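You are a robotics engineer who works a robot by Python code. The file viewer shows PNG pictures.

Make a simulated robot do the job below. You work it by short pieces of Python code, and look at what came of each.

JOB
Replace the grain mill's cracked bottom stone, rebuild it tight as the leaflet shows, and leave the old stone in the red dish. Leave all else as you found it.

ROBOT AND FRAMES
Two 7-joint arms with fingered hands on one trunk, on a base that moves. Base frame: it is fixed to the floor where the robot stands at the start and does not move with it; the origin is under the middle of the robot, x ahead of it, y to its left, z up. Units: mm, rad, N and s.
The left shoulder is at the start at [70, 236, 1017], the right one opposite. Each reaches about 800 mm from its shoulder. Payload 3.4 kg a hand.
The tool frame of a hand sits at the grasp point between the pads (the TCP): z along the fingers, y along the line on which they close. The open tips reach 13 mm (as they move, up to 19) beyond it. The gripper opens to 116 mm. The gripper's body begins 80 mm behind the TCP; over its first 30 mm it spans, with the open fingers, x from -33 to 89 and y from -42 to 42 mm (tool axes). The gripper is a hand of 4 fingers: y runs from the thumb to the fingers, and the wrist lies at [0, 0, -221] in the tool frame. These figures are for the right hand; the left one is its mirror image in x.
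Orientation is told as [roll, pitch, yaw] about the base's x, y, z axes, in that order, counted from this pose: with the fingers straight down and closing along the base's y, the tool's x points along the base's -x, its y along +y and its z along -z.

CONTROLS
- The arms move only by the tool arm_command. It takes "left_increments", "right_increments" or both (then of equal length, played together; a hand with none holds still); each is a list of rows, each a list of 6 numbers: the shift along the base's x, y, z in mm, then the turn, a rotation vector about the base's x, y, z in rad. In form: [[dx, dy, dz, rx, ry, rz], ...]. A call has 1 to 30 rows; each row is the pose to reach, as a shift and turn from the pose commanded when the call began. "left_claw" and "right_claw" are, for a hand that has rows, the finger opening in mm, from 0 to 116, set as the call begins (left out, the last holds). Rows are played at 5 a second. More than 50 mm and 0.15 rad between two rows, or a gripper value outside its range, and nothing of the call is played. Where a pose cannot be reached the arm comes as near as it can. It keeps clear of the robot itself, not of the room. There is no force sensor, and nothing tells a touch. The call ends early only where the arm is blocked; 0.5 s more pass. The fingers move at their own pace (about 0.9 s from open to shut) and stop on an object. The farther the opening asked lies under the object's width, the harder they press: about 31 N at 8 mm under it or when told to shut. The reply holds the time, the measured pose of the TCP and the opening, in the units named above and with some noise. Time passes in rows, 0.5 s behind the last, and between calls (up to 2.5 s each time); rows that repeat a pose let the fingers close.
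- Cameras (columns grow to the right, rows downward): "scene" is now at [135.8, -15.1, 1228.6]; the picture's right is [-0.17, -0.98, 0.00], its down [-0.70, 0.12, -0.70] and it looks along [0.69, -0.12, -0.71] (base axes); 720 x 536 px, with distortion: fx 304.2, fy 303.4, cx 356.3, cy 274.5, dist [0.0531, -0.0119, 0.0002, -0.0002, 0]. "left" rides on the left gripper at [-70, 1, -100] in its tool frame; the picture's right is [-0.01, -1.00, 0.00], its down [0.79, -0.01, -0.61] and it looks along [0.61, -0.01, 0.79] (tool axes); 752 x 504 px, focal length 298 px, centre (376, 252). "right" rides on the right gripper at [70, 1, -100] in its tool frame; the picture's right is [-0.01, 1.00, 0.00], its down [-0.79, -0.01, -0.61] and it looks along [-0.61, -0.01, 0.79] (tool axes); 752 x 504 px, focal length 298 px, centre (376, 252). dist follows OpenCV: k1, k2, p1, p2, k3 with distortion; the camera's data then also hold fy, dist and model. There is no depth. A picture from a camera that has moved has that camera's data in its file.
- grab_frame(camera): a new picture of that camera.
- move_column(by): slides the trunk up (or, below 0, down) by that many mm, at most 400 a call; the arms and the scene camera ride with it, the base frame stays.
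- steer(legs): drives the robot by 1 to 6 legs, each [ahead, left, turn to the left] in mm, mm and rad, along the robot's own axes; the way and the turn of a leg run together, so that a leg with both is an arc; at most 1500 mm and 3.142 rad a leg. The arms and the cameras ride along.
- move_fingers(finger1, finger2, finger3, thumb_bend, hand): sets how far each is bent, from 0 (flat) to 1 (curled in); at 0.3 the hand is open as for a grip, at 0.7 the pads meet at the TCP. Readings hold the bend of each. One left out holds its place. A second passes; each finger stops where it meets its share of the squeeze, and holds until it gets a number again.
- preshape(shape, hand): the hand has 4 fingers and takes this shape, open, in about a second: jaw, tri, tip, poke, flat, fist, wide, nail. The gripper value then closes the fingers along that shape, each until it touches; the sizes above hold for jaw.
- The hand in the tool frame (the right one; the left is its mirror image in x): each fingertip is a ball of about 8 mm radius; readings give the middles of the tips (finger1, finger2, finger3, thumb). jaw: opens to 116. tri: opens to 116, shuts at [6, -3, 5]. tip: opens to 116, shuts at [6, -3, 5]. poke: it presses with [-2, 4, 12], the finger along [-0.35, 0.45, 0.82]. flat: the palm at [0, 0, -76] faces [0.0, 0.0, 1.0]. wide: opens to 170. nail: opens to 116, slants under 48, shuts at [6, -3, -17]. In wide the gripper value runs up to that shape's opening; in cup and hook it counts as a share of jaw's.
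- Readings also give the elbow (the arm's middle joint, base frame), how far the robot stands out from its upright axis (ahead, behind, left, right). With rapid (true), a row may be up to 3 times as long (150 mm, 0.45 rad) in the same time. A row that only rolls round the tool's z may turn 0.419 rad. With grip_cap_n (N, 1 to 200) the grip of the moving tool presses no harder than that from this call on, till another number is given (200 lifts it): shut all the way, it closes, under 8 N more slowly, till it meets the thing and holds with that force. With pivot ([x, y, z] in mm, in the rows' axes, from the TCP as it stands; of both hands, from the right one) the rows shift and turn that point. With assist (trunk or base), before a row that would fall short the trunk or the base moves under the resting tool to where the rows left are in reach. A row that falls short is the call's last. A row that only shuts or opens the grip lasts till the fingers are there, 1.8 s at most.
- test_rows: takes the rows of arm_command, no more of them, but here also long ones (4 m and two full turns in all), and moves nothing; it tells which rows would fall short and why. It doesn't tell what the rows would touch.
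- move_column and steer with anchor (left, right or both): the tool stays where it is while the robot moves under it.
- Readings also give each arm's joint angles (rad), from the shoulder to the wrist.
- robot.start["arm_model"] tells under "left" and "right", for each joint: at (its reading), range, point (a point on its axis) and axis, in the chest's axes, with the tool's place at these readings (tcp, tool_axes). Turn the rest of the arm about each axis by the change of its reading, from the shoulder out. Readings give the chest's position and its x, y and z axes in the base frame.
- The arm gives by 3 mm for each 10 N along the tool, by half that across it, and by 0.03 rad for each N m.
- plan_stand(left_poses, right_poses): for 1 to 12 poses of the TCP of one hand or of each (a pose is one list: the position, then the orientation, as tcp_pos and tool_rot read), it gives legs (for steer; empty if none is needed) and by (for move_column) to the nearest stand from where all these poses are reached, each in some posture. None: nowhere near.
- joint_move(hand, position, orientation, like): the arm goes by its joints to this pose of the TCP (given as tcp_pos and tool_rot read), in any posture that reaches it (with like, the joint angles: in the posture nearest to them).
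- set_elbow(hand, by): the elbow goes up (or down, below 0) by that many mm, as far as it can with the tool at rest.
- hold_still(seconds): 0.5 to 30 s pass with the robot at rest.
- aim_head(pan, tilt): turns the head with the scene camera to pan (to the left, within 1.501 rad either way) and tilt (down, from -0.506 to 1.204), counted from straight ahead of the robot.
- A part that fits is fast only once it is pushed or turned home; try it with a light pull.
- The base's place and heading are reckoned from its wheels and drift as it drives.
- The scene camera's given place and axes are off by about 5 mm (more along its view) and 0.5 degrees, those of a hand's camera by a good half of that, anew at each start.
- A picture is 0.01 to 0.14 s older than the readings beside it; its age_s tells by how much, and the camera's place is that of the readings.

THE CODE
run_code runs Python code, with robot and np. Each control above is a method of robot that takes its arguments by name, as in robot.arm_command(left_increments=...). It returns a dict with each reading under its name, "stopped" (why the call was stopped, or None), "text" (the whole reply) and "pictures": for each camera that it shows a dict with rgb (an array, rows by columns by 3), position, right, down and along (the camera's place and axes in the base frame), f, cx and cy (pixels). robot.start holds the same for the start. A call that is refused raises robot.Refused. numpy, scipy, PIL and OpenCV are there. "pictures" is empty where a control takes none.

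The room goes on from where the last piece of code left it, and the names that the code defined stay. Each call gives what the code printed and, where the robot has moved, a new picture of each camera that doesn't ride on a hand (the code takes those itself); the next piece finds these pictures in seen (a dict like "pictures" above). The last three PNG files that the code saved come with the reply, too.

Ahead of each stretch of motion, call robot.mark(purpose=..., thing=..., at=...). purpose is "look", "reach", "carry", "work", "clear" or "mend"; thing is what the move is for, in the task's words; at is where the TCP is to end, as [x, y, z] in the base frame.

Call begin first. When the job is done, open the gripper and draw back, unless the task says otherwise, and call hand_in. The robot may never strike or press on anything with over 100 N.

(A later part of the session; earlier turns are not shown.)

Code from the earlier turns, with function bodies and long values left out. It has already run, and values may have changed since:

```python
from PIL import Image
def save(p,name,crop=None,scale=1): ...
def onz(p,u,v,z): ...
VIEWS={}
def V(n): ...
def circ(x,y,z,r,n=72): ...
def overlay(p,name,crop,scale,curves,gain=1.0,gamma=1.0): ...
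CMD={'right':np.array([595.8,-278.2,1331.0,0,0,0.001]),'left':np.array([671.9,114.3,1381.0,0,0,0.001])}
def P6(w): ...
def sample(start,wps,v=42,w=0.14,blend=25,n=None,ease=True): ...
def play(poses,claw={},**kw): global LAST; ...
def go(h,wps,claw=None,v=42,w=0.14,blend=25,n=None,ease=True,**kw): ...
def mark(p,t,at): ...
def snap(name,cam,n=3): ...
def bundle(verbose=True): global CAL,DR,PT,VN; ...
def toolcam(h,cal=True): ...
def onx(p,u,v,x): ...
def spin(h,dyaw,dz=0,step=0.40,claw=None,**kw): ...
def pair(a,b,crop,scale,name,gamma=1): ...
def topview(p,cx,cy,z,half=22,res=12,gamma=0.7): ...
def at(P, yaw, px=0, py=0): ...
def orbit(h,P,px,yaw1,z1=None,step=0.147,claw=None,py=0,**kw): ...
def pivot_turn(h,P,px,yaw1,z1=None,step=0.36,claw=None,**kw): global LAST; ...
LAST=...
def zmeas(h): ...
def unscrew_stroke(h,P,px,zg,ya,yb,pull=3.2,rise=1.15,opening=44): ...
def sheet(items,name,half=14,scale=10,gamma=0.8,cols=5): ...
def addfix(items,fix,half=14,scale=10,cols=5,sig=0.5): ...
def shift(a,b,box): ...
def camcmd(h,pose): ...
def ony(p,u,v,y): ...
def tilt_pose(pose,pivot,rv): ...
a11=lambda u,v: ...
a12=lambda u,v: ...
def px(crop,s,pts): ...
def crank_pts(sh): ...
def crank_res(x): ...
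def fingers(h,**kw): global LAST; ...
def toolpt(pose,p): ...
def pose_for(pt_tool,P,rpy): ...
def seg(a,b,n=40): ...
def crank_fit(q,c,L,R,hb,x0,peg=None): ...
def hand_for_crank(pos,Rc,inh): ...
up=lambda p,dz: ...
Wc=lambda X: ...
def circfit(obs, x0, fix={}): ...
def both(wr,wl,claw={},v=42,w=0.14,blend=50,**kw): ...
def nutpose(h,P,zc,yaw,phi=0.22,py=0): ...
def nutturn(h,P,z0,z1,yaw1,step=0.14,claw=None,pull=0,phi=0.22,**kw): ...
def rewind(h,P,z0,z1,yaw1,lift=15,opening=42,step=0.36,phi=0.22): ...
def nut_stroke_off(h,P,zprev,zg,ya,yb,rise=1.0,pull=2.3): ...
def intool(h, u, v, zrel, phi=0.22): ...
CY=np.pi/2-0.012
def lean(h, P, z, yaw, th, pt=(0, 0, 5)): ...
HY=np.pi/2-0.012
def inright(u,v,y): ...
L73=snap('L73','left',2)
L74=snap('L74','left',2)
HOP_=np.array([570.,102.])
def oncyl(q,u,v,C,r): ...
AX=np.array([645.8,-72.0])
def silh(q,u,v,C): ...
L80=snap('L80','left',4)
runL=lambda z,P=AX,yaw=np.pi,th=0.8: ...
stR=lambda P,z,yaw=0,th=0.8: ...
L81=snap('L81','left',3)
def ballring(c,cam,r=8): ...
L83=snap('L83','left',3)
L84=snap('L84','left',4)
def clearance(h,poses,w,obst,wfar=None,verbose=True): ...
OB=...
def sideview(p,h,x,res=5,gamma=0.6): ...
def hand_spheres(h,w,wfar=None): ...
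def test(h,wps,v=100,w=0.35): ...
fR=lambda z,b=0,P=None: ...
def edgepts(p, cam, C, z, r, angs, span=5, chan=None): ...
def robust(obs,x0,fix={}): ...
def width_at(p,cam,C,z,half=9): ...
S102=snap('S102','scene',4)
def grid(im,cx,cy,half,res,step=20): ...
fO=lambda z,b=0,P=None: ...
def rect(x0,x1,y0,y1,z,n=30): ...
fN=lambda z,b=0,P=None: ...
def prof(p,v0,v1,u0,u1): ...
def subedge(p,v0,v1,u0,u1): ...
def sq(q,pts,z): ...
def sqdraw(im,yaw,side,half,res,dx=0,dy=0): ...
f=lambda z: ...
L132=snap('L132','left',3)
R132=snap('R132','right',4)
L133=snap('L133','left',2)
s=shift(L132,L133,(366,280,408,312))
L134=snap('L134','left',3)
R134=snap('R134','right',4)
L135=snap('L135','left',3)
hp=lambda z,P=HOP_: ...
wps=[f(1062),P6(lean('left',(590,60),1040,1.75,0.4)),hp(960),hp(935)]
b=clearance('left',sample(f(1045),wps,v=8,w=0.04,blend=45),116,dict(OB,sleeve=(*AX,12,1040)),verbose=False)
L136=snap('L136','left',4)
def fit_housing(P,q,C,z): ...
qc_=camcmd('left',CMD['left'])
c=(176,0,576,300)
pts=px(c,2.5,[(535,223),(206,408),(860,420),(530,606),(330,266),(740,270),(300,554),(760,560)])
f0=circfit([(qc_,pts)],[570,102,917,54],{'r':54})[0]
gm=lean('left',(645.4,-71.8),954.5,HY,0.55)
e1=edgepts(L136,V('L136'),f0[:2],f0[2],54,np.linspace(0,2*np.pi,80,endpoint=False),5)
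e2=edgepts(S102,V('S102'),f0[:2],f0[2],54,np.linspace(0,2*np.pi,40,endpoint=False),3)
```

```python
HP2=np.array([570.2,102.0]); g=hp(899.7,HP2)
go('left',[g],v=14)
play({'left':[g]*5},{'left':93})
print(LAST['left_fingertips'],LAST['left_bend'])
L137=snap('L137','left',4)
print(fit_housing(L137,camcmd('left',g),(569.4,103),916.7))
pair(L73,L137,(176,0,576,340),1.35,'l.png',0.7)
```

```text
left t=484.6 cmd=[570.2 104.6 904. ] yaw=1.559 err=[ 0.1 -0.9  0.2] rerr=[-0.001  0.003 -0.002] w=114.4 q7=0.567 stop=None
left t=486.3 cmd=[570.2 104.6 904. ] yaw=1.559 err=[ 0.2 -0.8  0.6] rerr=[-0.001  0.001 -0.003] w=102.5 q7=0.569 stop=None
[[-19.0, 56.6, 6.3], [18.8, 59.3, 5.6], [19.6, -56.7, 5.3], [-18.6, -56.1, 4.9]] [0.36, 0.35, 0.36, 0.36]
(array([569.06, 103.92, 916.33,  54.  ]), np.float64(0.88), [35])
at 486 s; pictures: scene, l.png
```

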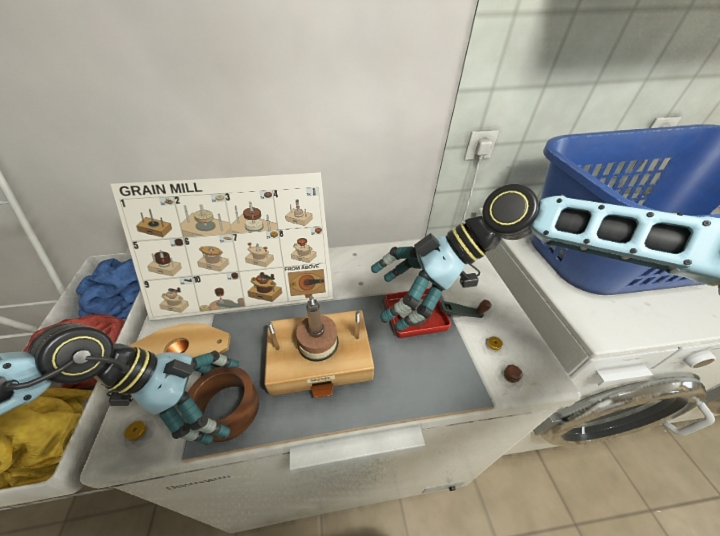

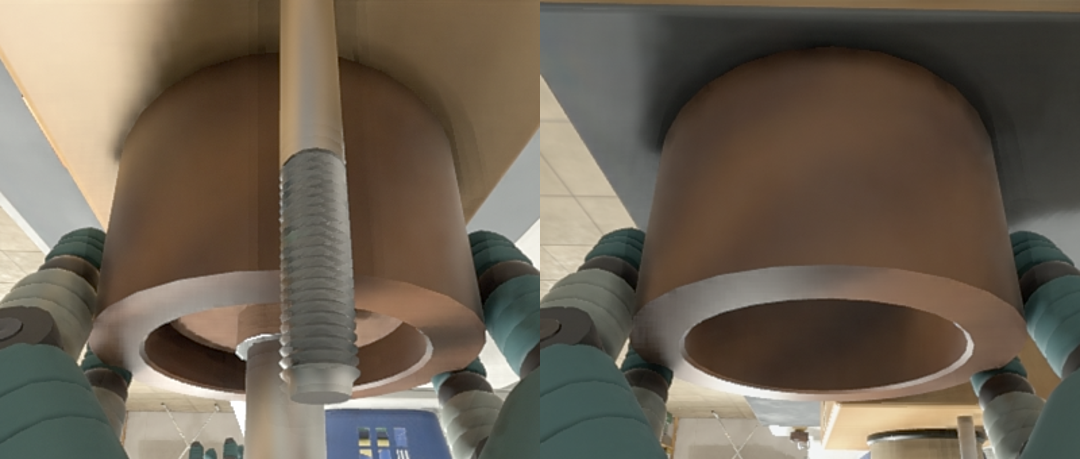

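```python
HA=np.array([645.4,-72.6])
mark('carry','housing',hp(955,HA))
go('left',[hp(1115,HP2),hp(1115,HA),hp(1004,HA)],blend=45,v=38)
L138=snap('L138','left',4); R138=snap('R138','right',4); S138=snap('S138','scene',4)
qg=camcmd('left',CMD['left'])
print(fit_housing(L138,qg,HA+[-1.1,1.9],1020.6),LAST['left_fingertips'])
save(R138,'r.png',(296,90,476,270),5.5)
save(S138,'s.png',(265,275,365,375),9)
save(L138,'l.png',(176,0,576,340),2.4)
```

```text
left t=490.7 cmd=[ 645.4  -70.  1008.3] yaw=1.559 err=[ 1.2 -0.7  1.3] rerr=[-0.001  0.003 -0.002] w=102.6 q7=0.991 stop=None
(array([ 644.34,  -70.77, 1020.21,   54.  ]), np.float64(1.08), [34]) [[-19.0, 56.6, 6.3], [18.8, 59.3, 5.6], [19.6, -56.7, 5.3], [-19.8, -55.7, 5.1]]
at 491 s; pictures: scene, r.png, s.png, l.png
```

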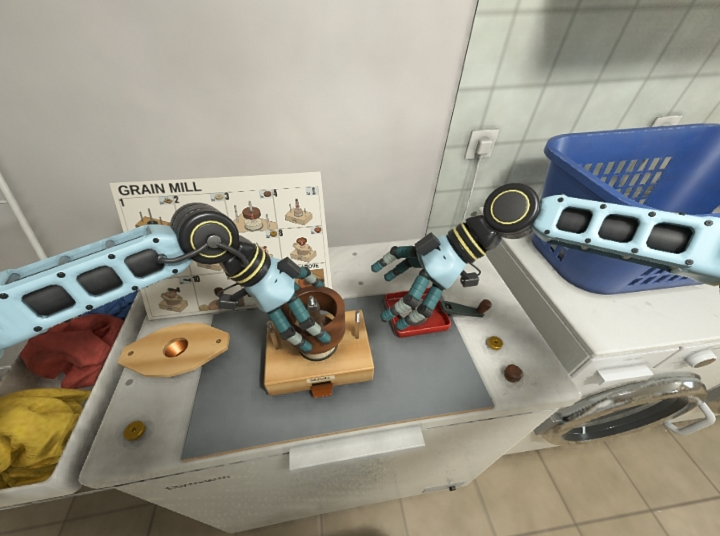

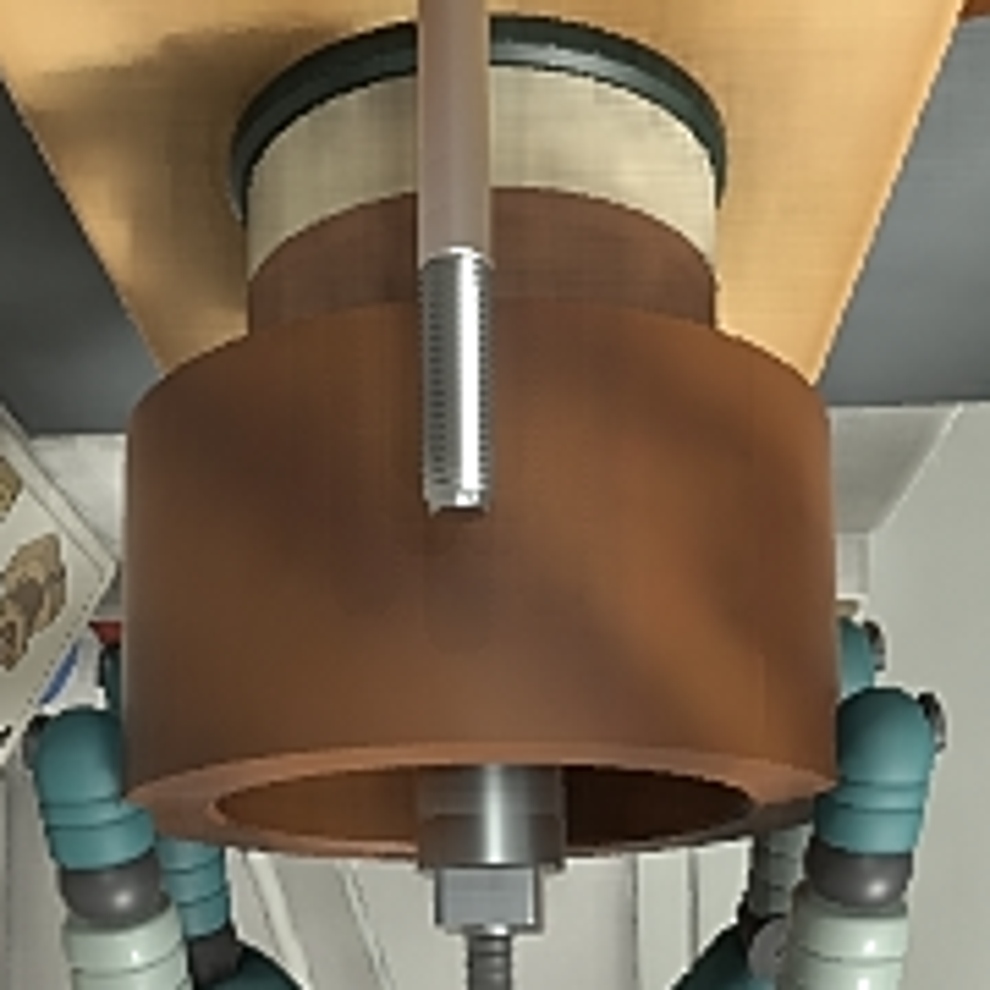

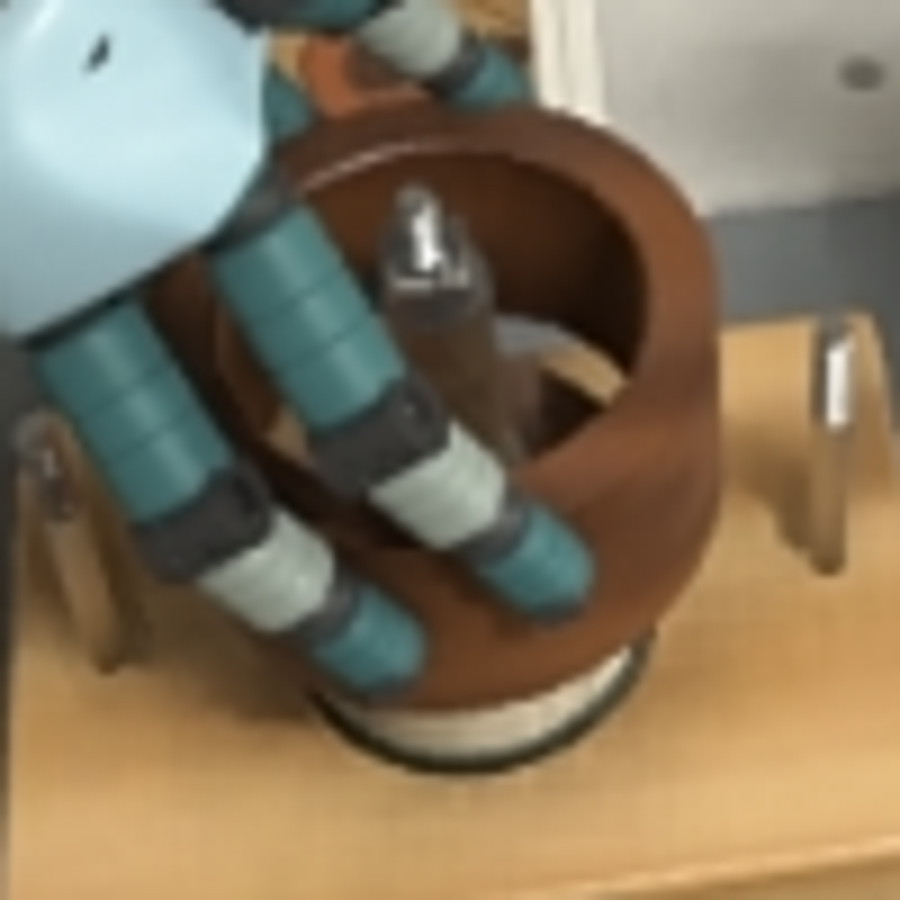

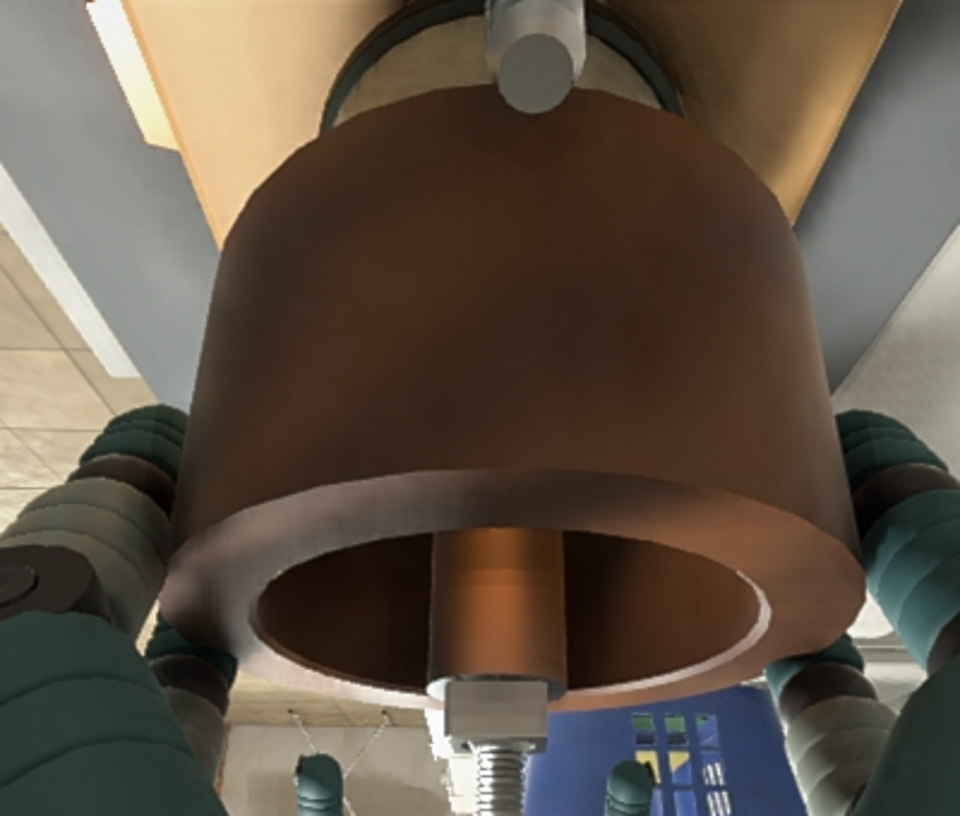

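```python
print('spindle in left cmd frame',ony(qg,*px((176,0,576,340),2.4,[(499.5,780)])[0],-71.5), width_at(L138,qg,(644.3,-71),1045))
eb=edgepts(L138,qg,(644.3,-71),918,40,np.r_[np.linspace(0.0,0.9,12),np.linspace(2.2,3.1,12)],4)
print('bed (left)',robust([(qg,eb)],[644,-71,918,40],{'r':40,'z':917}))
qR=V('R138'); qS=V('S138')
obsH=[];obsB=[]
for P,q,a in ((R138,qR,np.linspace(0,2*np.pi,80)),(S138,qS,np.linspace(-2.2,0.6,30))):
    obsH.append((q,edgepts(P,q,AX,1021,54,a,3)))
print('housing top R+S',robust(obsH,[645,-72,1021,54]),robust(obsH,[645,-72,1021,54],{'r':54}))
eR=edgepts(R138,qR,AX,914,40,np.linspace(-2.9,-0.25,40),3); eS=edgepts(S138,qS,AX,914,40,np.linspace(2.2,4.4,30),2)
print('bed bottom edge R+S',robust([(qR,eR),(qS,eS)],[645,-72,914,40],{'r':40}))
overlay(qS,'s.png',(265,275,365,375),9,[circ(*AX,1021,54),circ(*AX,1021,40.7),circ(*AX,962,54),circ(*AX,914,40),circ(*AX,1052.5,3)],gamma=0.7)
overlay(qR,'r.png',(296,90,476,270),5.5,[circ(*AX,1021,54),circ(*AX,1021,40.7),circ(*AX,962,54),circ(*AX,914,40),circ(*AX,1036,5)],gamma=0.7)
```

```text
spindle in left cmd frame [ 643.4  -71.5 1042.7] [-3.2  -2.55  2.1   3.95  4.75  7.9   8.4   8.9 ]
bed (left) (array([643.48, -71.6 , 917.  ,  40.  ]), np.float64(0.6), [10])
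housing top R+S (array([ 647.75,  -73.21, 1021.51,   54.51]), np.float64(0.78), [30, 9]) (array([ 647.67,  -74.68, 1021.72,   54.  ]), np.float64(0.93), [30, 9])
bed bottom edge R+S (array([646.48, -71.58, 915.73,  40.  ]), np.float64(0.31), [35, 9])
at 491 s; pictures: s.png, r.png
```

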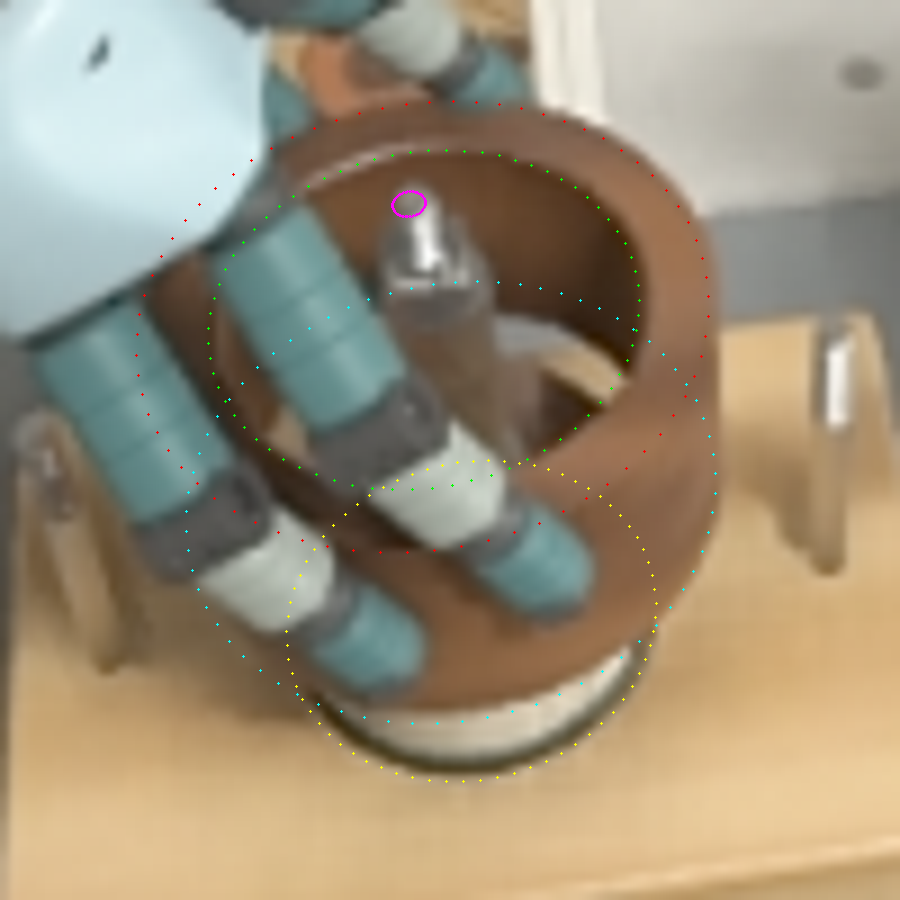

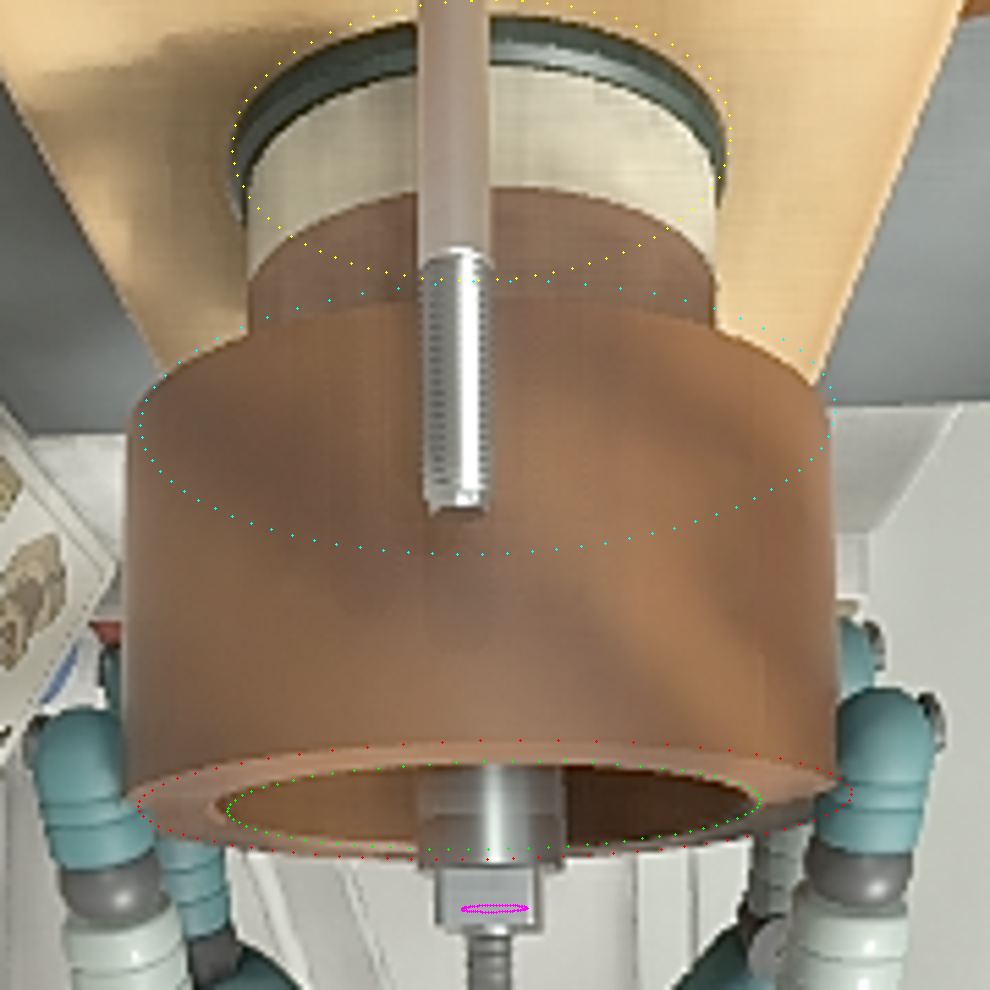

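```python
HA=np.array([644.5,-72.0])
go('left',[hp(1000,HA),hp(966,HA)],v=9,blend=0,ease=False)
L139=snap('L139','left',2)
s=shift(L138,L139,(260,170,330,270)); print(s)
if zmeas('left')-CMD['left'][2]<2.6:
    go('left',[hp(957.5,HA)],v=3,ease=False)
L140=snap('L140','left',3); R140=snap('R140','right',3)
print(shift(L138,L140,(260,170,330,270)))
pair(L73,L140,(176,0,576,340),1.35,'l.png',0.7)
save(R140,'r.png',(296,70,476,220),5.5)
```

```text
left t=492.3 cmd=[644.5 -69.4 970.3] yaw=1.559 err=[2.5 0.2 0.3] rerr=[-0.001  0.001 -0.001] w=102.6 q7=0.96 stop=None
(array([-0.1 ,  0.01], dtype=float32), 0.982)
left t=493.5 cmd=[644.5 -69.4 961.8] yaw=1.559 err=[ 0.4 -2.1  0.6] rerr=[-0.001  0.003 -0.002] w=102.6 q7=0.951 stop=None
(array([-1.22,  0.57], dtype=float32), 0.911)
at 494 s; pictures: scene, l.png, r.png
```

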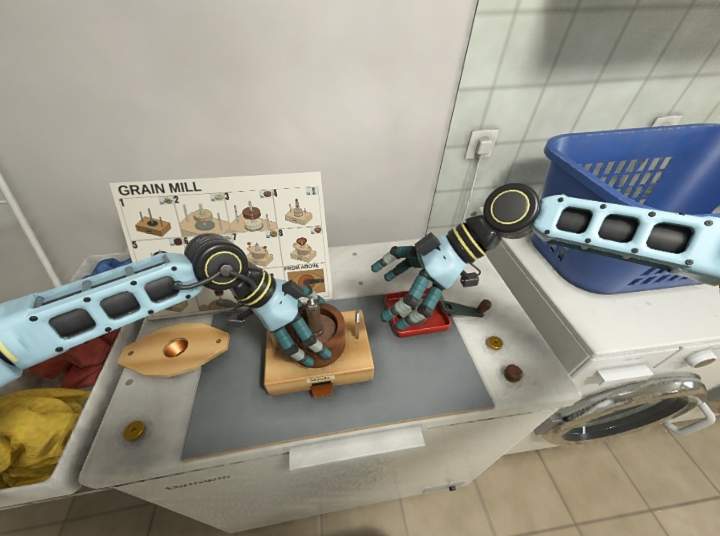

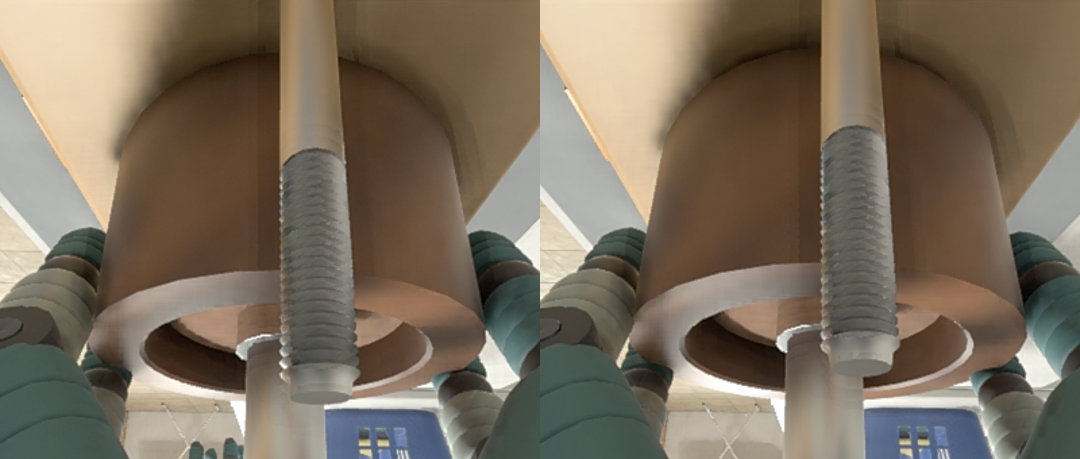

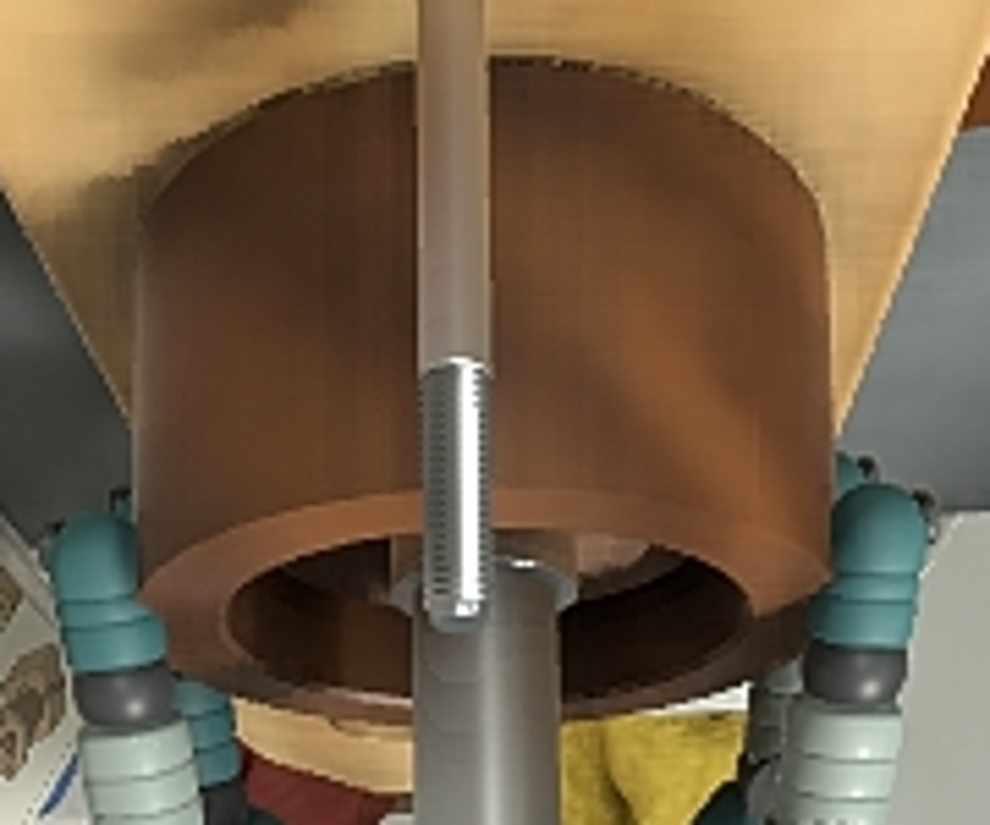

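```python
go('left',[hp(953.8,HA)],v=2,ease=False)
L141=snap('L141','left',3)
mark('clear','housing',hp(1030,HA))
play({'left':[hp(954.5,HA)]*2},{'left':116})
print(LAST['left_fingertips'])
L142=snap('L142','left',3); R142=snap('R142','right',3)
print(fit_housing(L142,camcmd('left',CMD['left']),(644,-71),971.5))
pair(L73,L142,(176,0,576,340),1.35,'l.png',0.7)
pair(R140,R142,(296,70,476,220),3,'r.png')
```

```text
left t=494.5 cmd=[644.5 -69.4 958.1] yaw=1.559 err=[0.9 0.3 1.5] rerr=[-0.001  0.001 -0.003] w=102.6 q7=0.948 stop=None
left t=495.9 cmd=[644.5 -69.4 958.8] yaw=1.559 err=[-0.3  0.7  0.2] rerr=[-0.001  0.001 -0.001] w=116.0 q7=0.949 stop=None
[[-19.1, 65.8, 5.4], [19.2, 66.9, 4.9], [19.1, -65.5, 5.4], [-18.7, -65.6, 5.8]]
(array([643.62, -70.34, 972.28,  54.  ]), np.float64(1.14), [33])
at 496 s; pictures: scene, l.png, r.png
```

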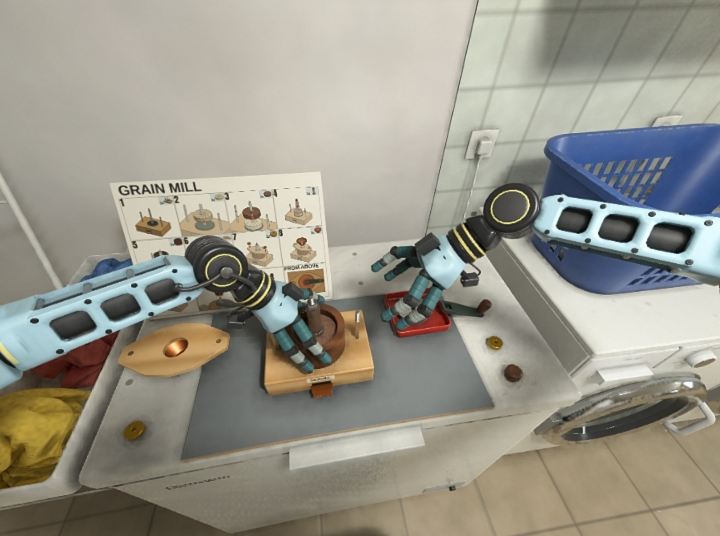

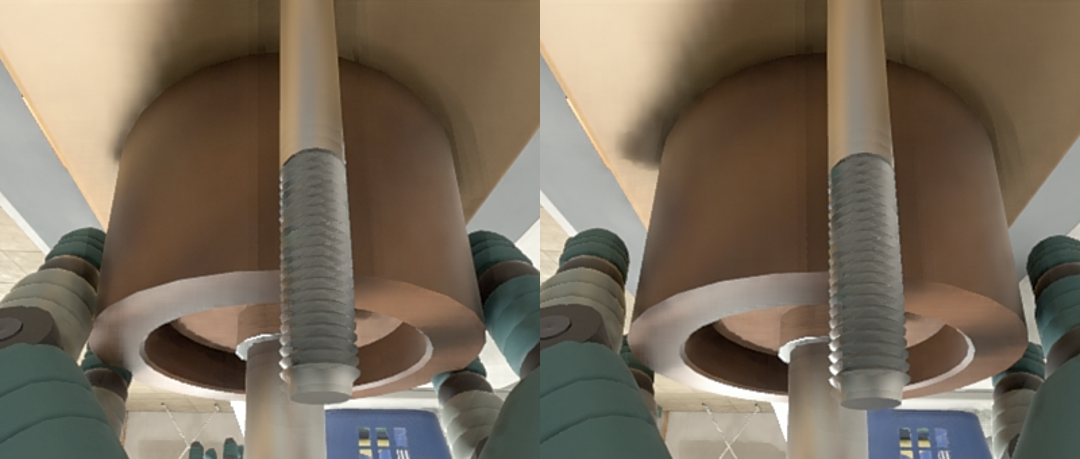

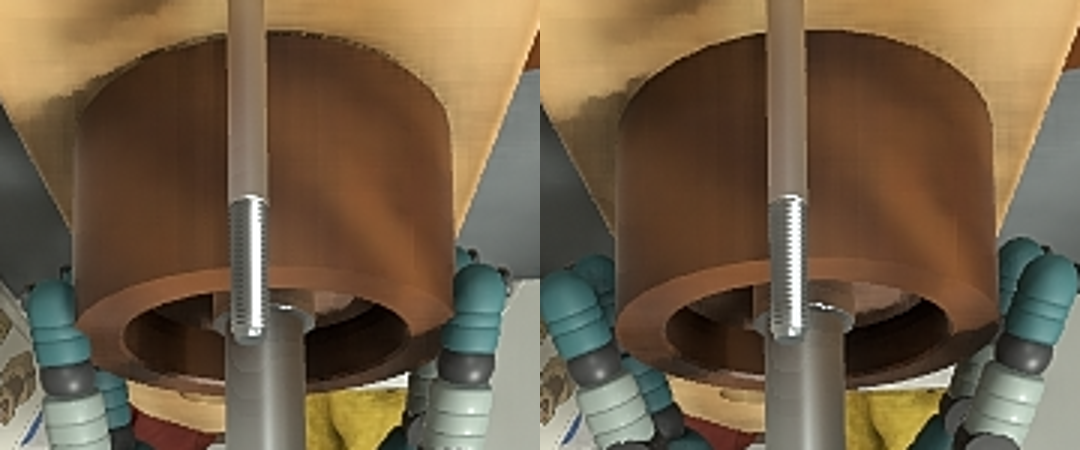

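```python
cp=lambda z,P=(687.1,198.3),yaw=CY: P6((P[0],P[1],z,yaw))
wps=[hp(1025,HA),P6(lean('left',(670,100),1030,HY,0.25)),cp(960),cp(935)]
b=clearance('left',sample(CMD['left'],wps,v=8,w=0.04,blend=45),116,dict(OB,sleeve=(*AX,12,1040),housing=(*AX,54,972)),verbose=False); print({k:v for k,v in b.items() if v[0]<25})
mark('reach','cover',cp(907.3))
go('left',wps,blend=45)
L143=snap('L143','left',4)
save(L143,'l.png')
ims=[np.clip(255*(VIEWS[n][0]['rgb']/255)**0.8,0,255).astype(np.uint8)[0:420,126:626] for n in ('L65','L66','L67','L70')]
Image.fromarray(np.vstack([np.hstack(ims[:2]),np.hstack(ims[2:])])).save('l2.png')
for n in ('L64','L65','L66','L67','L68','L69','L70','L71'): print(n,V(n)['position'].round(1))
```

```text
{'spindle': (12.7, 0, [49.0, 0.0, -96.0]), 'studL': (15.7, 0, [-25.0, 0.0, -84.0]), 'sleeve': (7.0, 0, [25.0, 0.0, -84.0]), 'housing': (2.1, 0, [19.0, -64.0, -3.0]), 'cover': (20.3, 48, [19.0, -66.0, 5.0])}
left t=498.5 cmd=[687.1 198.3 935. ] yaw=1.559 err=[-1.4 -0.1  0.9] rerr=[-0.004  0.     0.003] w=115.4 q7=0.642 stop=None
L64 [ 642.7   -1.6 1081.6]
L65 [ 642.7   -1.5 1081.8]
L66 [ 641.5   -0.6 1103.3]
L67 [ 640.7   -1.9 1180.4]
L68 [ 684.4  268.9 1016.5]
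L69 [ 683.8  268.6 1007.9]
L70 [ 682.8  268.1 1007.9]
L71 [ 642.1   42.7 1083.3]
at 498 s; pictures: scene, l.png, l2.png
```

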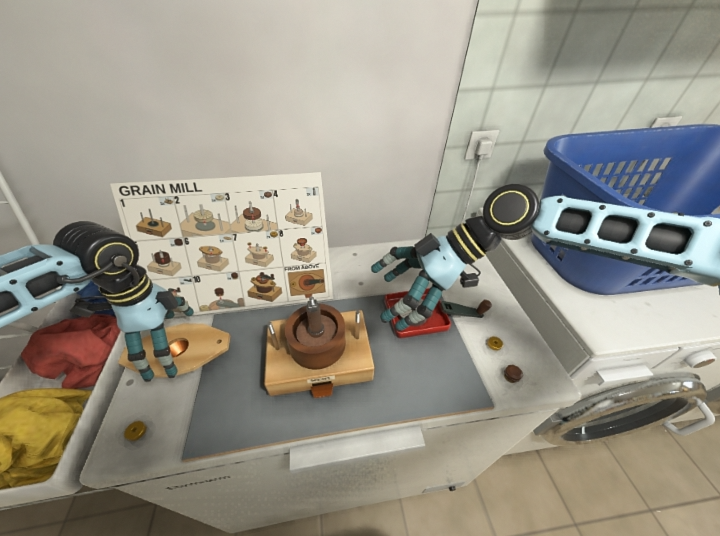

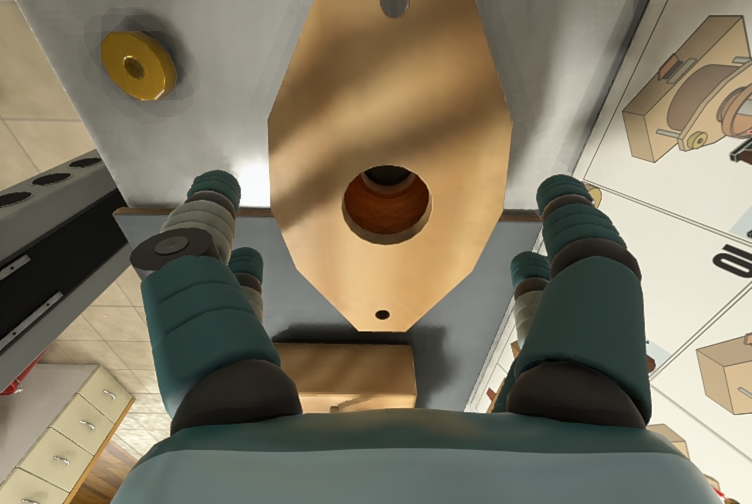

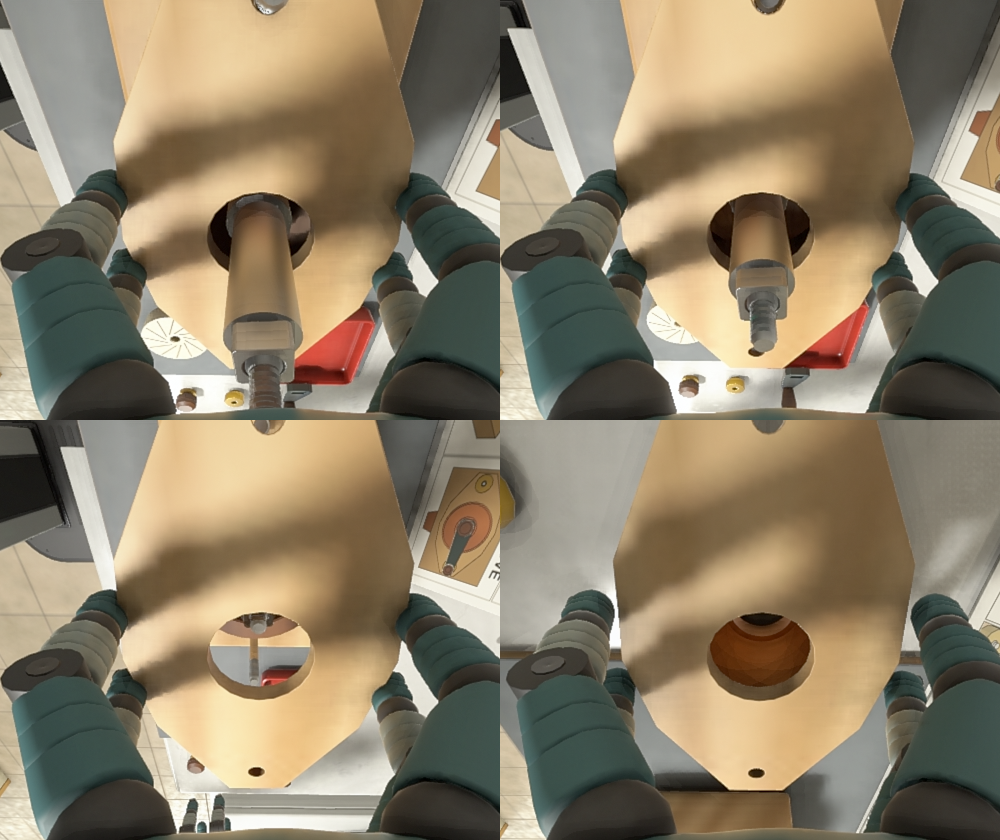

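```python
go('left',[cp(907.3)],v=12)
L144=snap('L144','left',3)
L70=VIEWS['L70'][0]; L65=VIEWS['L65'][0]; L67=VIEWS['L67'][0]
print(shift(L70,L144,(325,185,450,290)))
play({'left':[cp(907.3)]*5},{'left':96})
print(LAST['left_fingertips'],LAST['left_bend'])
L145=snap('L145','left',4)
print(shift(L144,L145,(325,185,450,290)))
pair(L67,L145,(226,0,556,390),1.65,'l.png',0.8)
```

```text
left t=499.8 cmd=[687.1 198.3 907.3] yaw=1.559 err=[0.9 0.7 0.7] rerr=[-0.004  0.     0.003] w=115.4 q7=0.634 stop=None
(array([-0.52,  0.59], dtype=float32), 0.994)
left t=502.0 cmd=[687.1 198.3 907.3] yaw=1.559 err=[0.8 0.6 0.7] rerr=[-0.004  0.001  0.003] w=102.8 q7=0.632 stop=None
[[-19.3, 60.3, 4.9], [18.7, 59.7, 5.4], [20.0, -58.8, 4.9], [-18.7, -58.1, 4.7]] [0.35, 0.35, 0.35, 0.35]
(array([ 1.52, -0.39], dtype=float32), 0.995)
at 502 s; pictures: scene, l.png
```

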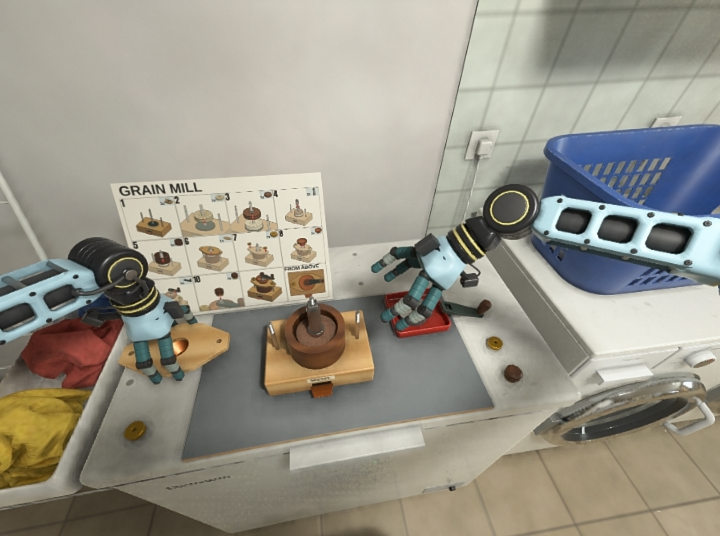

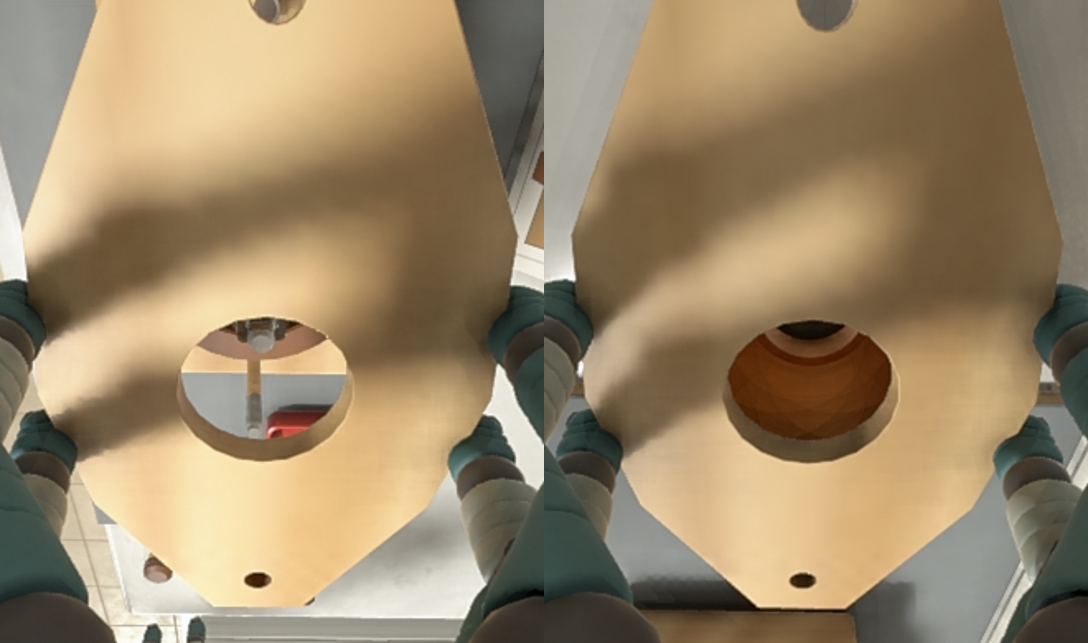

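```python
CA=np.array([644.7,-71.9])
mark('carry','cover',cp(980.5,CA))
go('left',[cp(1085),cp(1085,CA),cp(1012,CA)],blend=45,v=38)
L146=snap('L146','left',4); R146=snap('R146','right',4); S146=snap('S146','scene',4)
print(shift(L145,L146,(300,300,470,365)),LAST['left_fingertips'])
pair(VIEWS['L66'][0],L146,(226,0,556,390),1.65,'l.png',0.8)
save(R146,'r.png',(316,130,456,280),7)
save(S146,'s.png',(250,275,380,375),8)
```

```text
left t=505.7 cmd=[ 644.7  -71.9 1012. ] yaw=1.559 err=[-0.7 -1.6 -0.5] rerr=[-0.002  0.     0.003] w=102.8 q7=1.213 stop=None
(array([-0.54, -1.43], dtype=float32), 0.45) [[-19.3, 60.3, 4.9], [18.7, 59.7, 5.4], [20.0, -58.8, 4.9], [-18.7, -58.1, 4.7]]
at 506 s; pictures: scene, l.png, r.png, s.png
```

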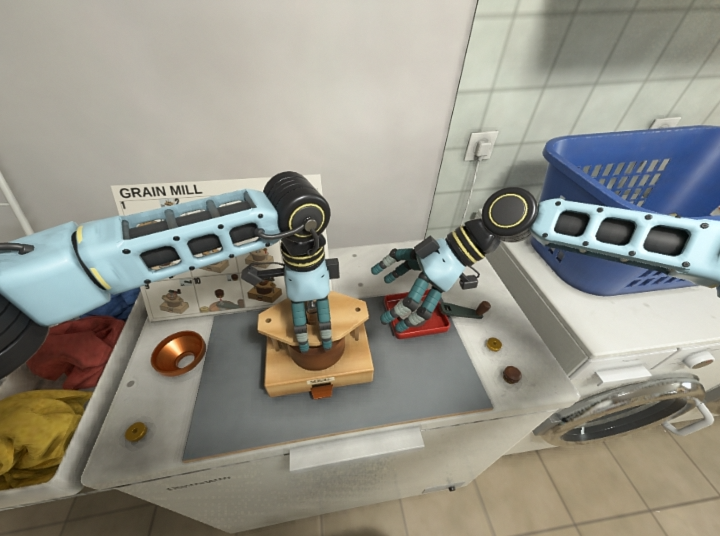

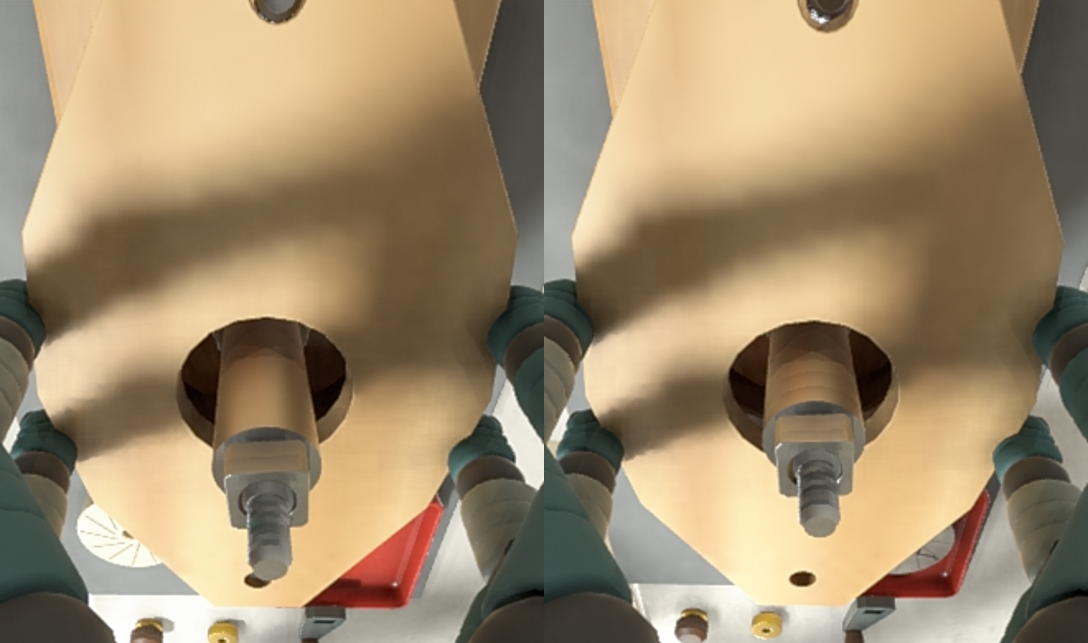

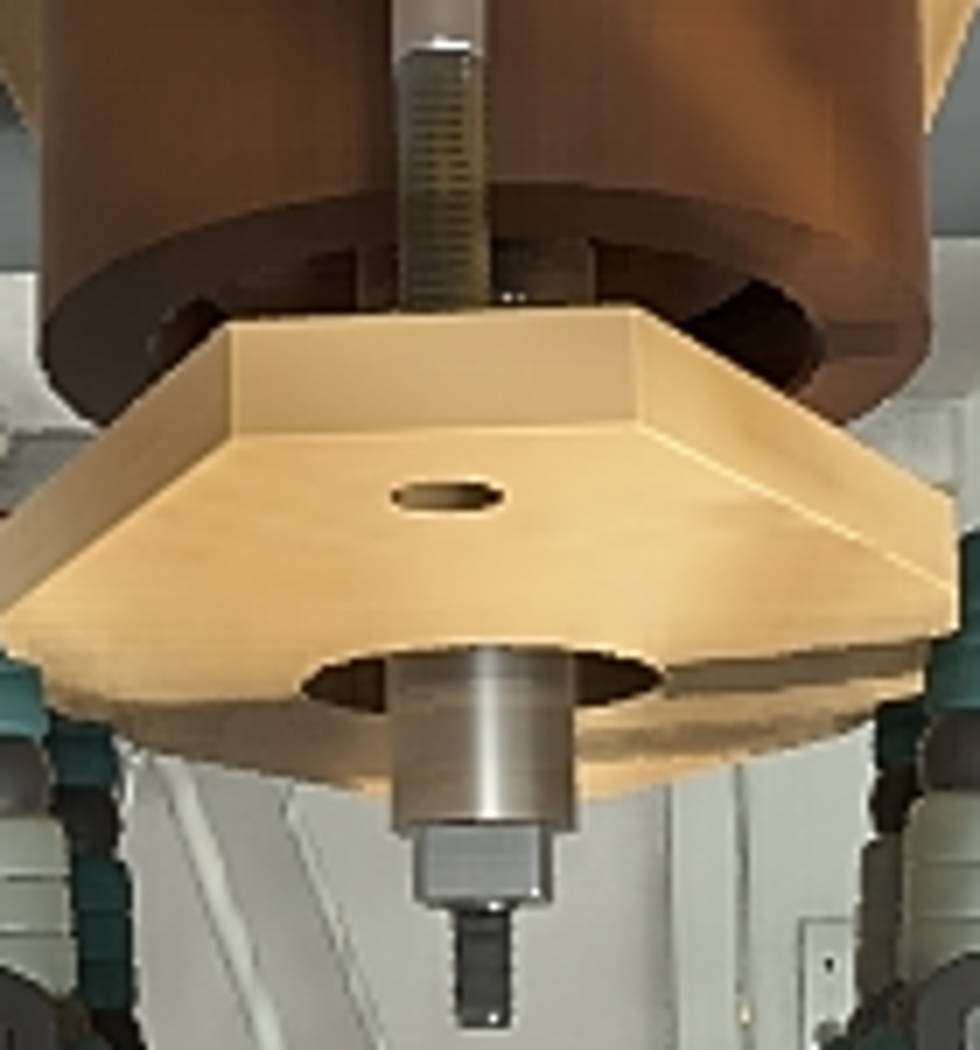

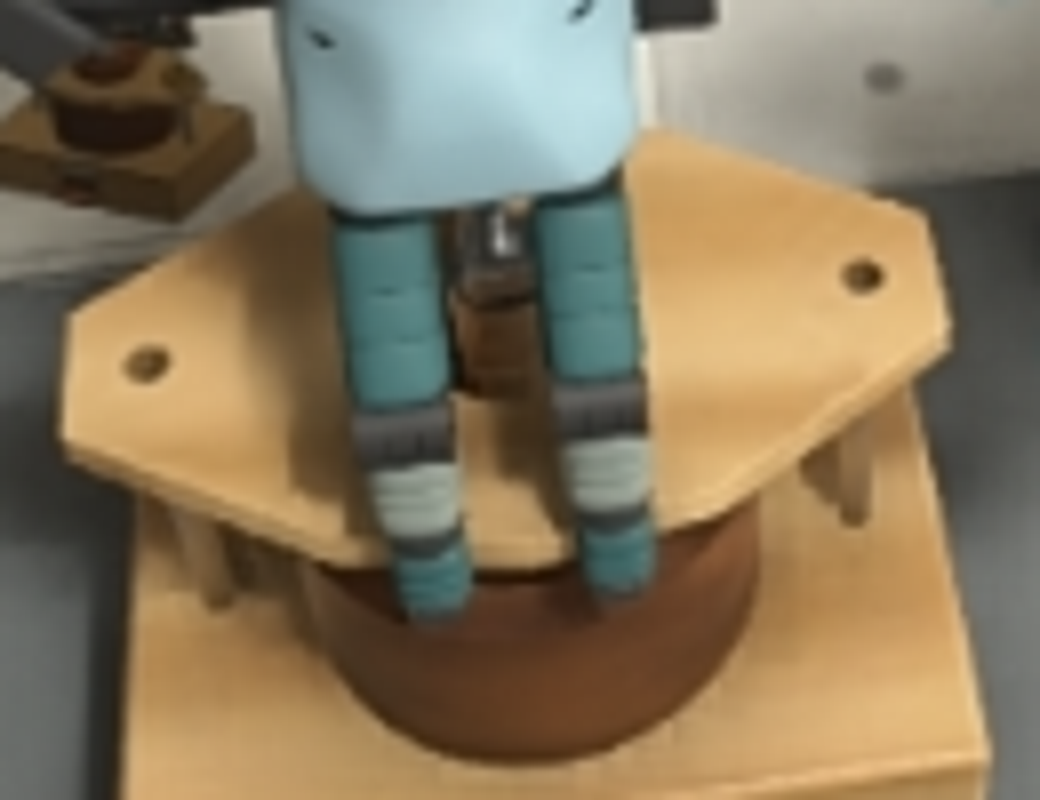

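```python
qg=camcmd('left',CMD['left'])
overlay(dict(qg,rgb=L146['rgb']),'l.png',(366,0,426,30),16,[circ(646,5.4,1012.5,4.7),circ(646,5.4,998,2.8)],gamma=0.7)
pair(L65,VIEWS['L66'][0],(366,0,426,30),9,'l2.png',0.7)
qS=V('S146'); c=(250,275,380,375)
for nm,pt in (('L hole',(147,364)),('R hole',(862,274))): print(nm,onz(qS,*px(c,8,[pt])[0],1012.5))
for nm,pt in (('L foot',(219,596)),('R foot',(853,513))): print(nm,onz(qS,*px(c,8,[pt])[0],914))
qS=V('S138'); c=(265,275,365,375)
for nm,pt in (('L top',(36,430)),('R top',(833,328))): print(nm,onz(qS,*px(c,9,[pt])[0],998))
for nm,pt in (('L foot',(108,660)),('R foot',(828,562))): print(nm,onz(qS,*px(c,9,[pt])[0],914))
```

```text
L hole [ 646.6    3.6 1012.5]
R hole [ 644.1 -151.7 1012.5]
L foot [649.2   5.6 914. ]
R foot [ 645.3 -150.6  914. ]
L top [648.    4.8 998. ]
R top [ 645.8 -151.2  998. ]
L foot [648.1   5.8 914. ]
R foot [ 645.2 -150.8  914. ]
at 506 s; pictures: l.png, l2.png
```

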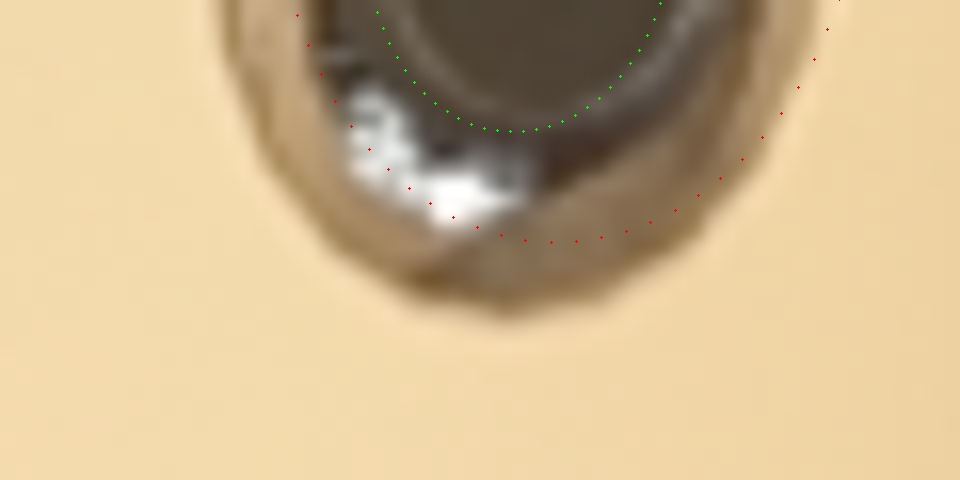

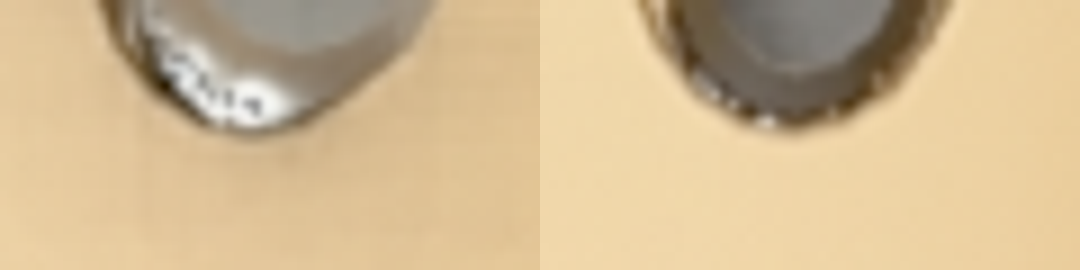

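```python
CA=np.array([645.3,-70.9]); CY2=CY-0.005
go('left',[cp(1009,CA,CY2),cp(1000,CA,CY2)],v=3,blend=0,ease=False)
L147=snap('L147','left',2)
if zmeas('left')-CMD['left'][2]<1.8:
    go('left',[cp(986,CA,CY2),cp(979.6,CA,CY2)],v=4,blend=0)
L148=snap('L148','left',3); R148=snap('R148','right',3)
pair(L65,L148,(226,0,556,420),1.65,'l.png',0.8)
save(R148,'r.png',(306,100,466,260),6)
```

```text
left t=507.3 cmd=[ 645.3  -70.9 1000. ] yaw=1.554 err=[0.3 0.6 1.1] rerr=[0.    0.003 0.   ] w=102.7 q7=1.201 stop=None
left t=509.5 cmd=[645.3 -70.9 979.6] yaw=1.554 err=[ 0.2 -0.4  2.2] rerr=[-0.002  0.001 -0.003] w=102.8 q7=1.192 stop=None
at 510 s; pictures: scene, l.png, r.png
```

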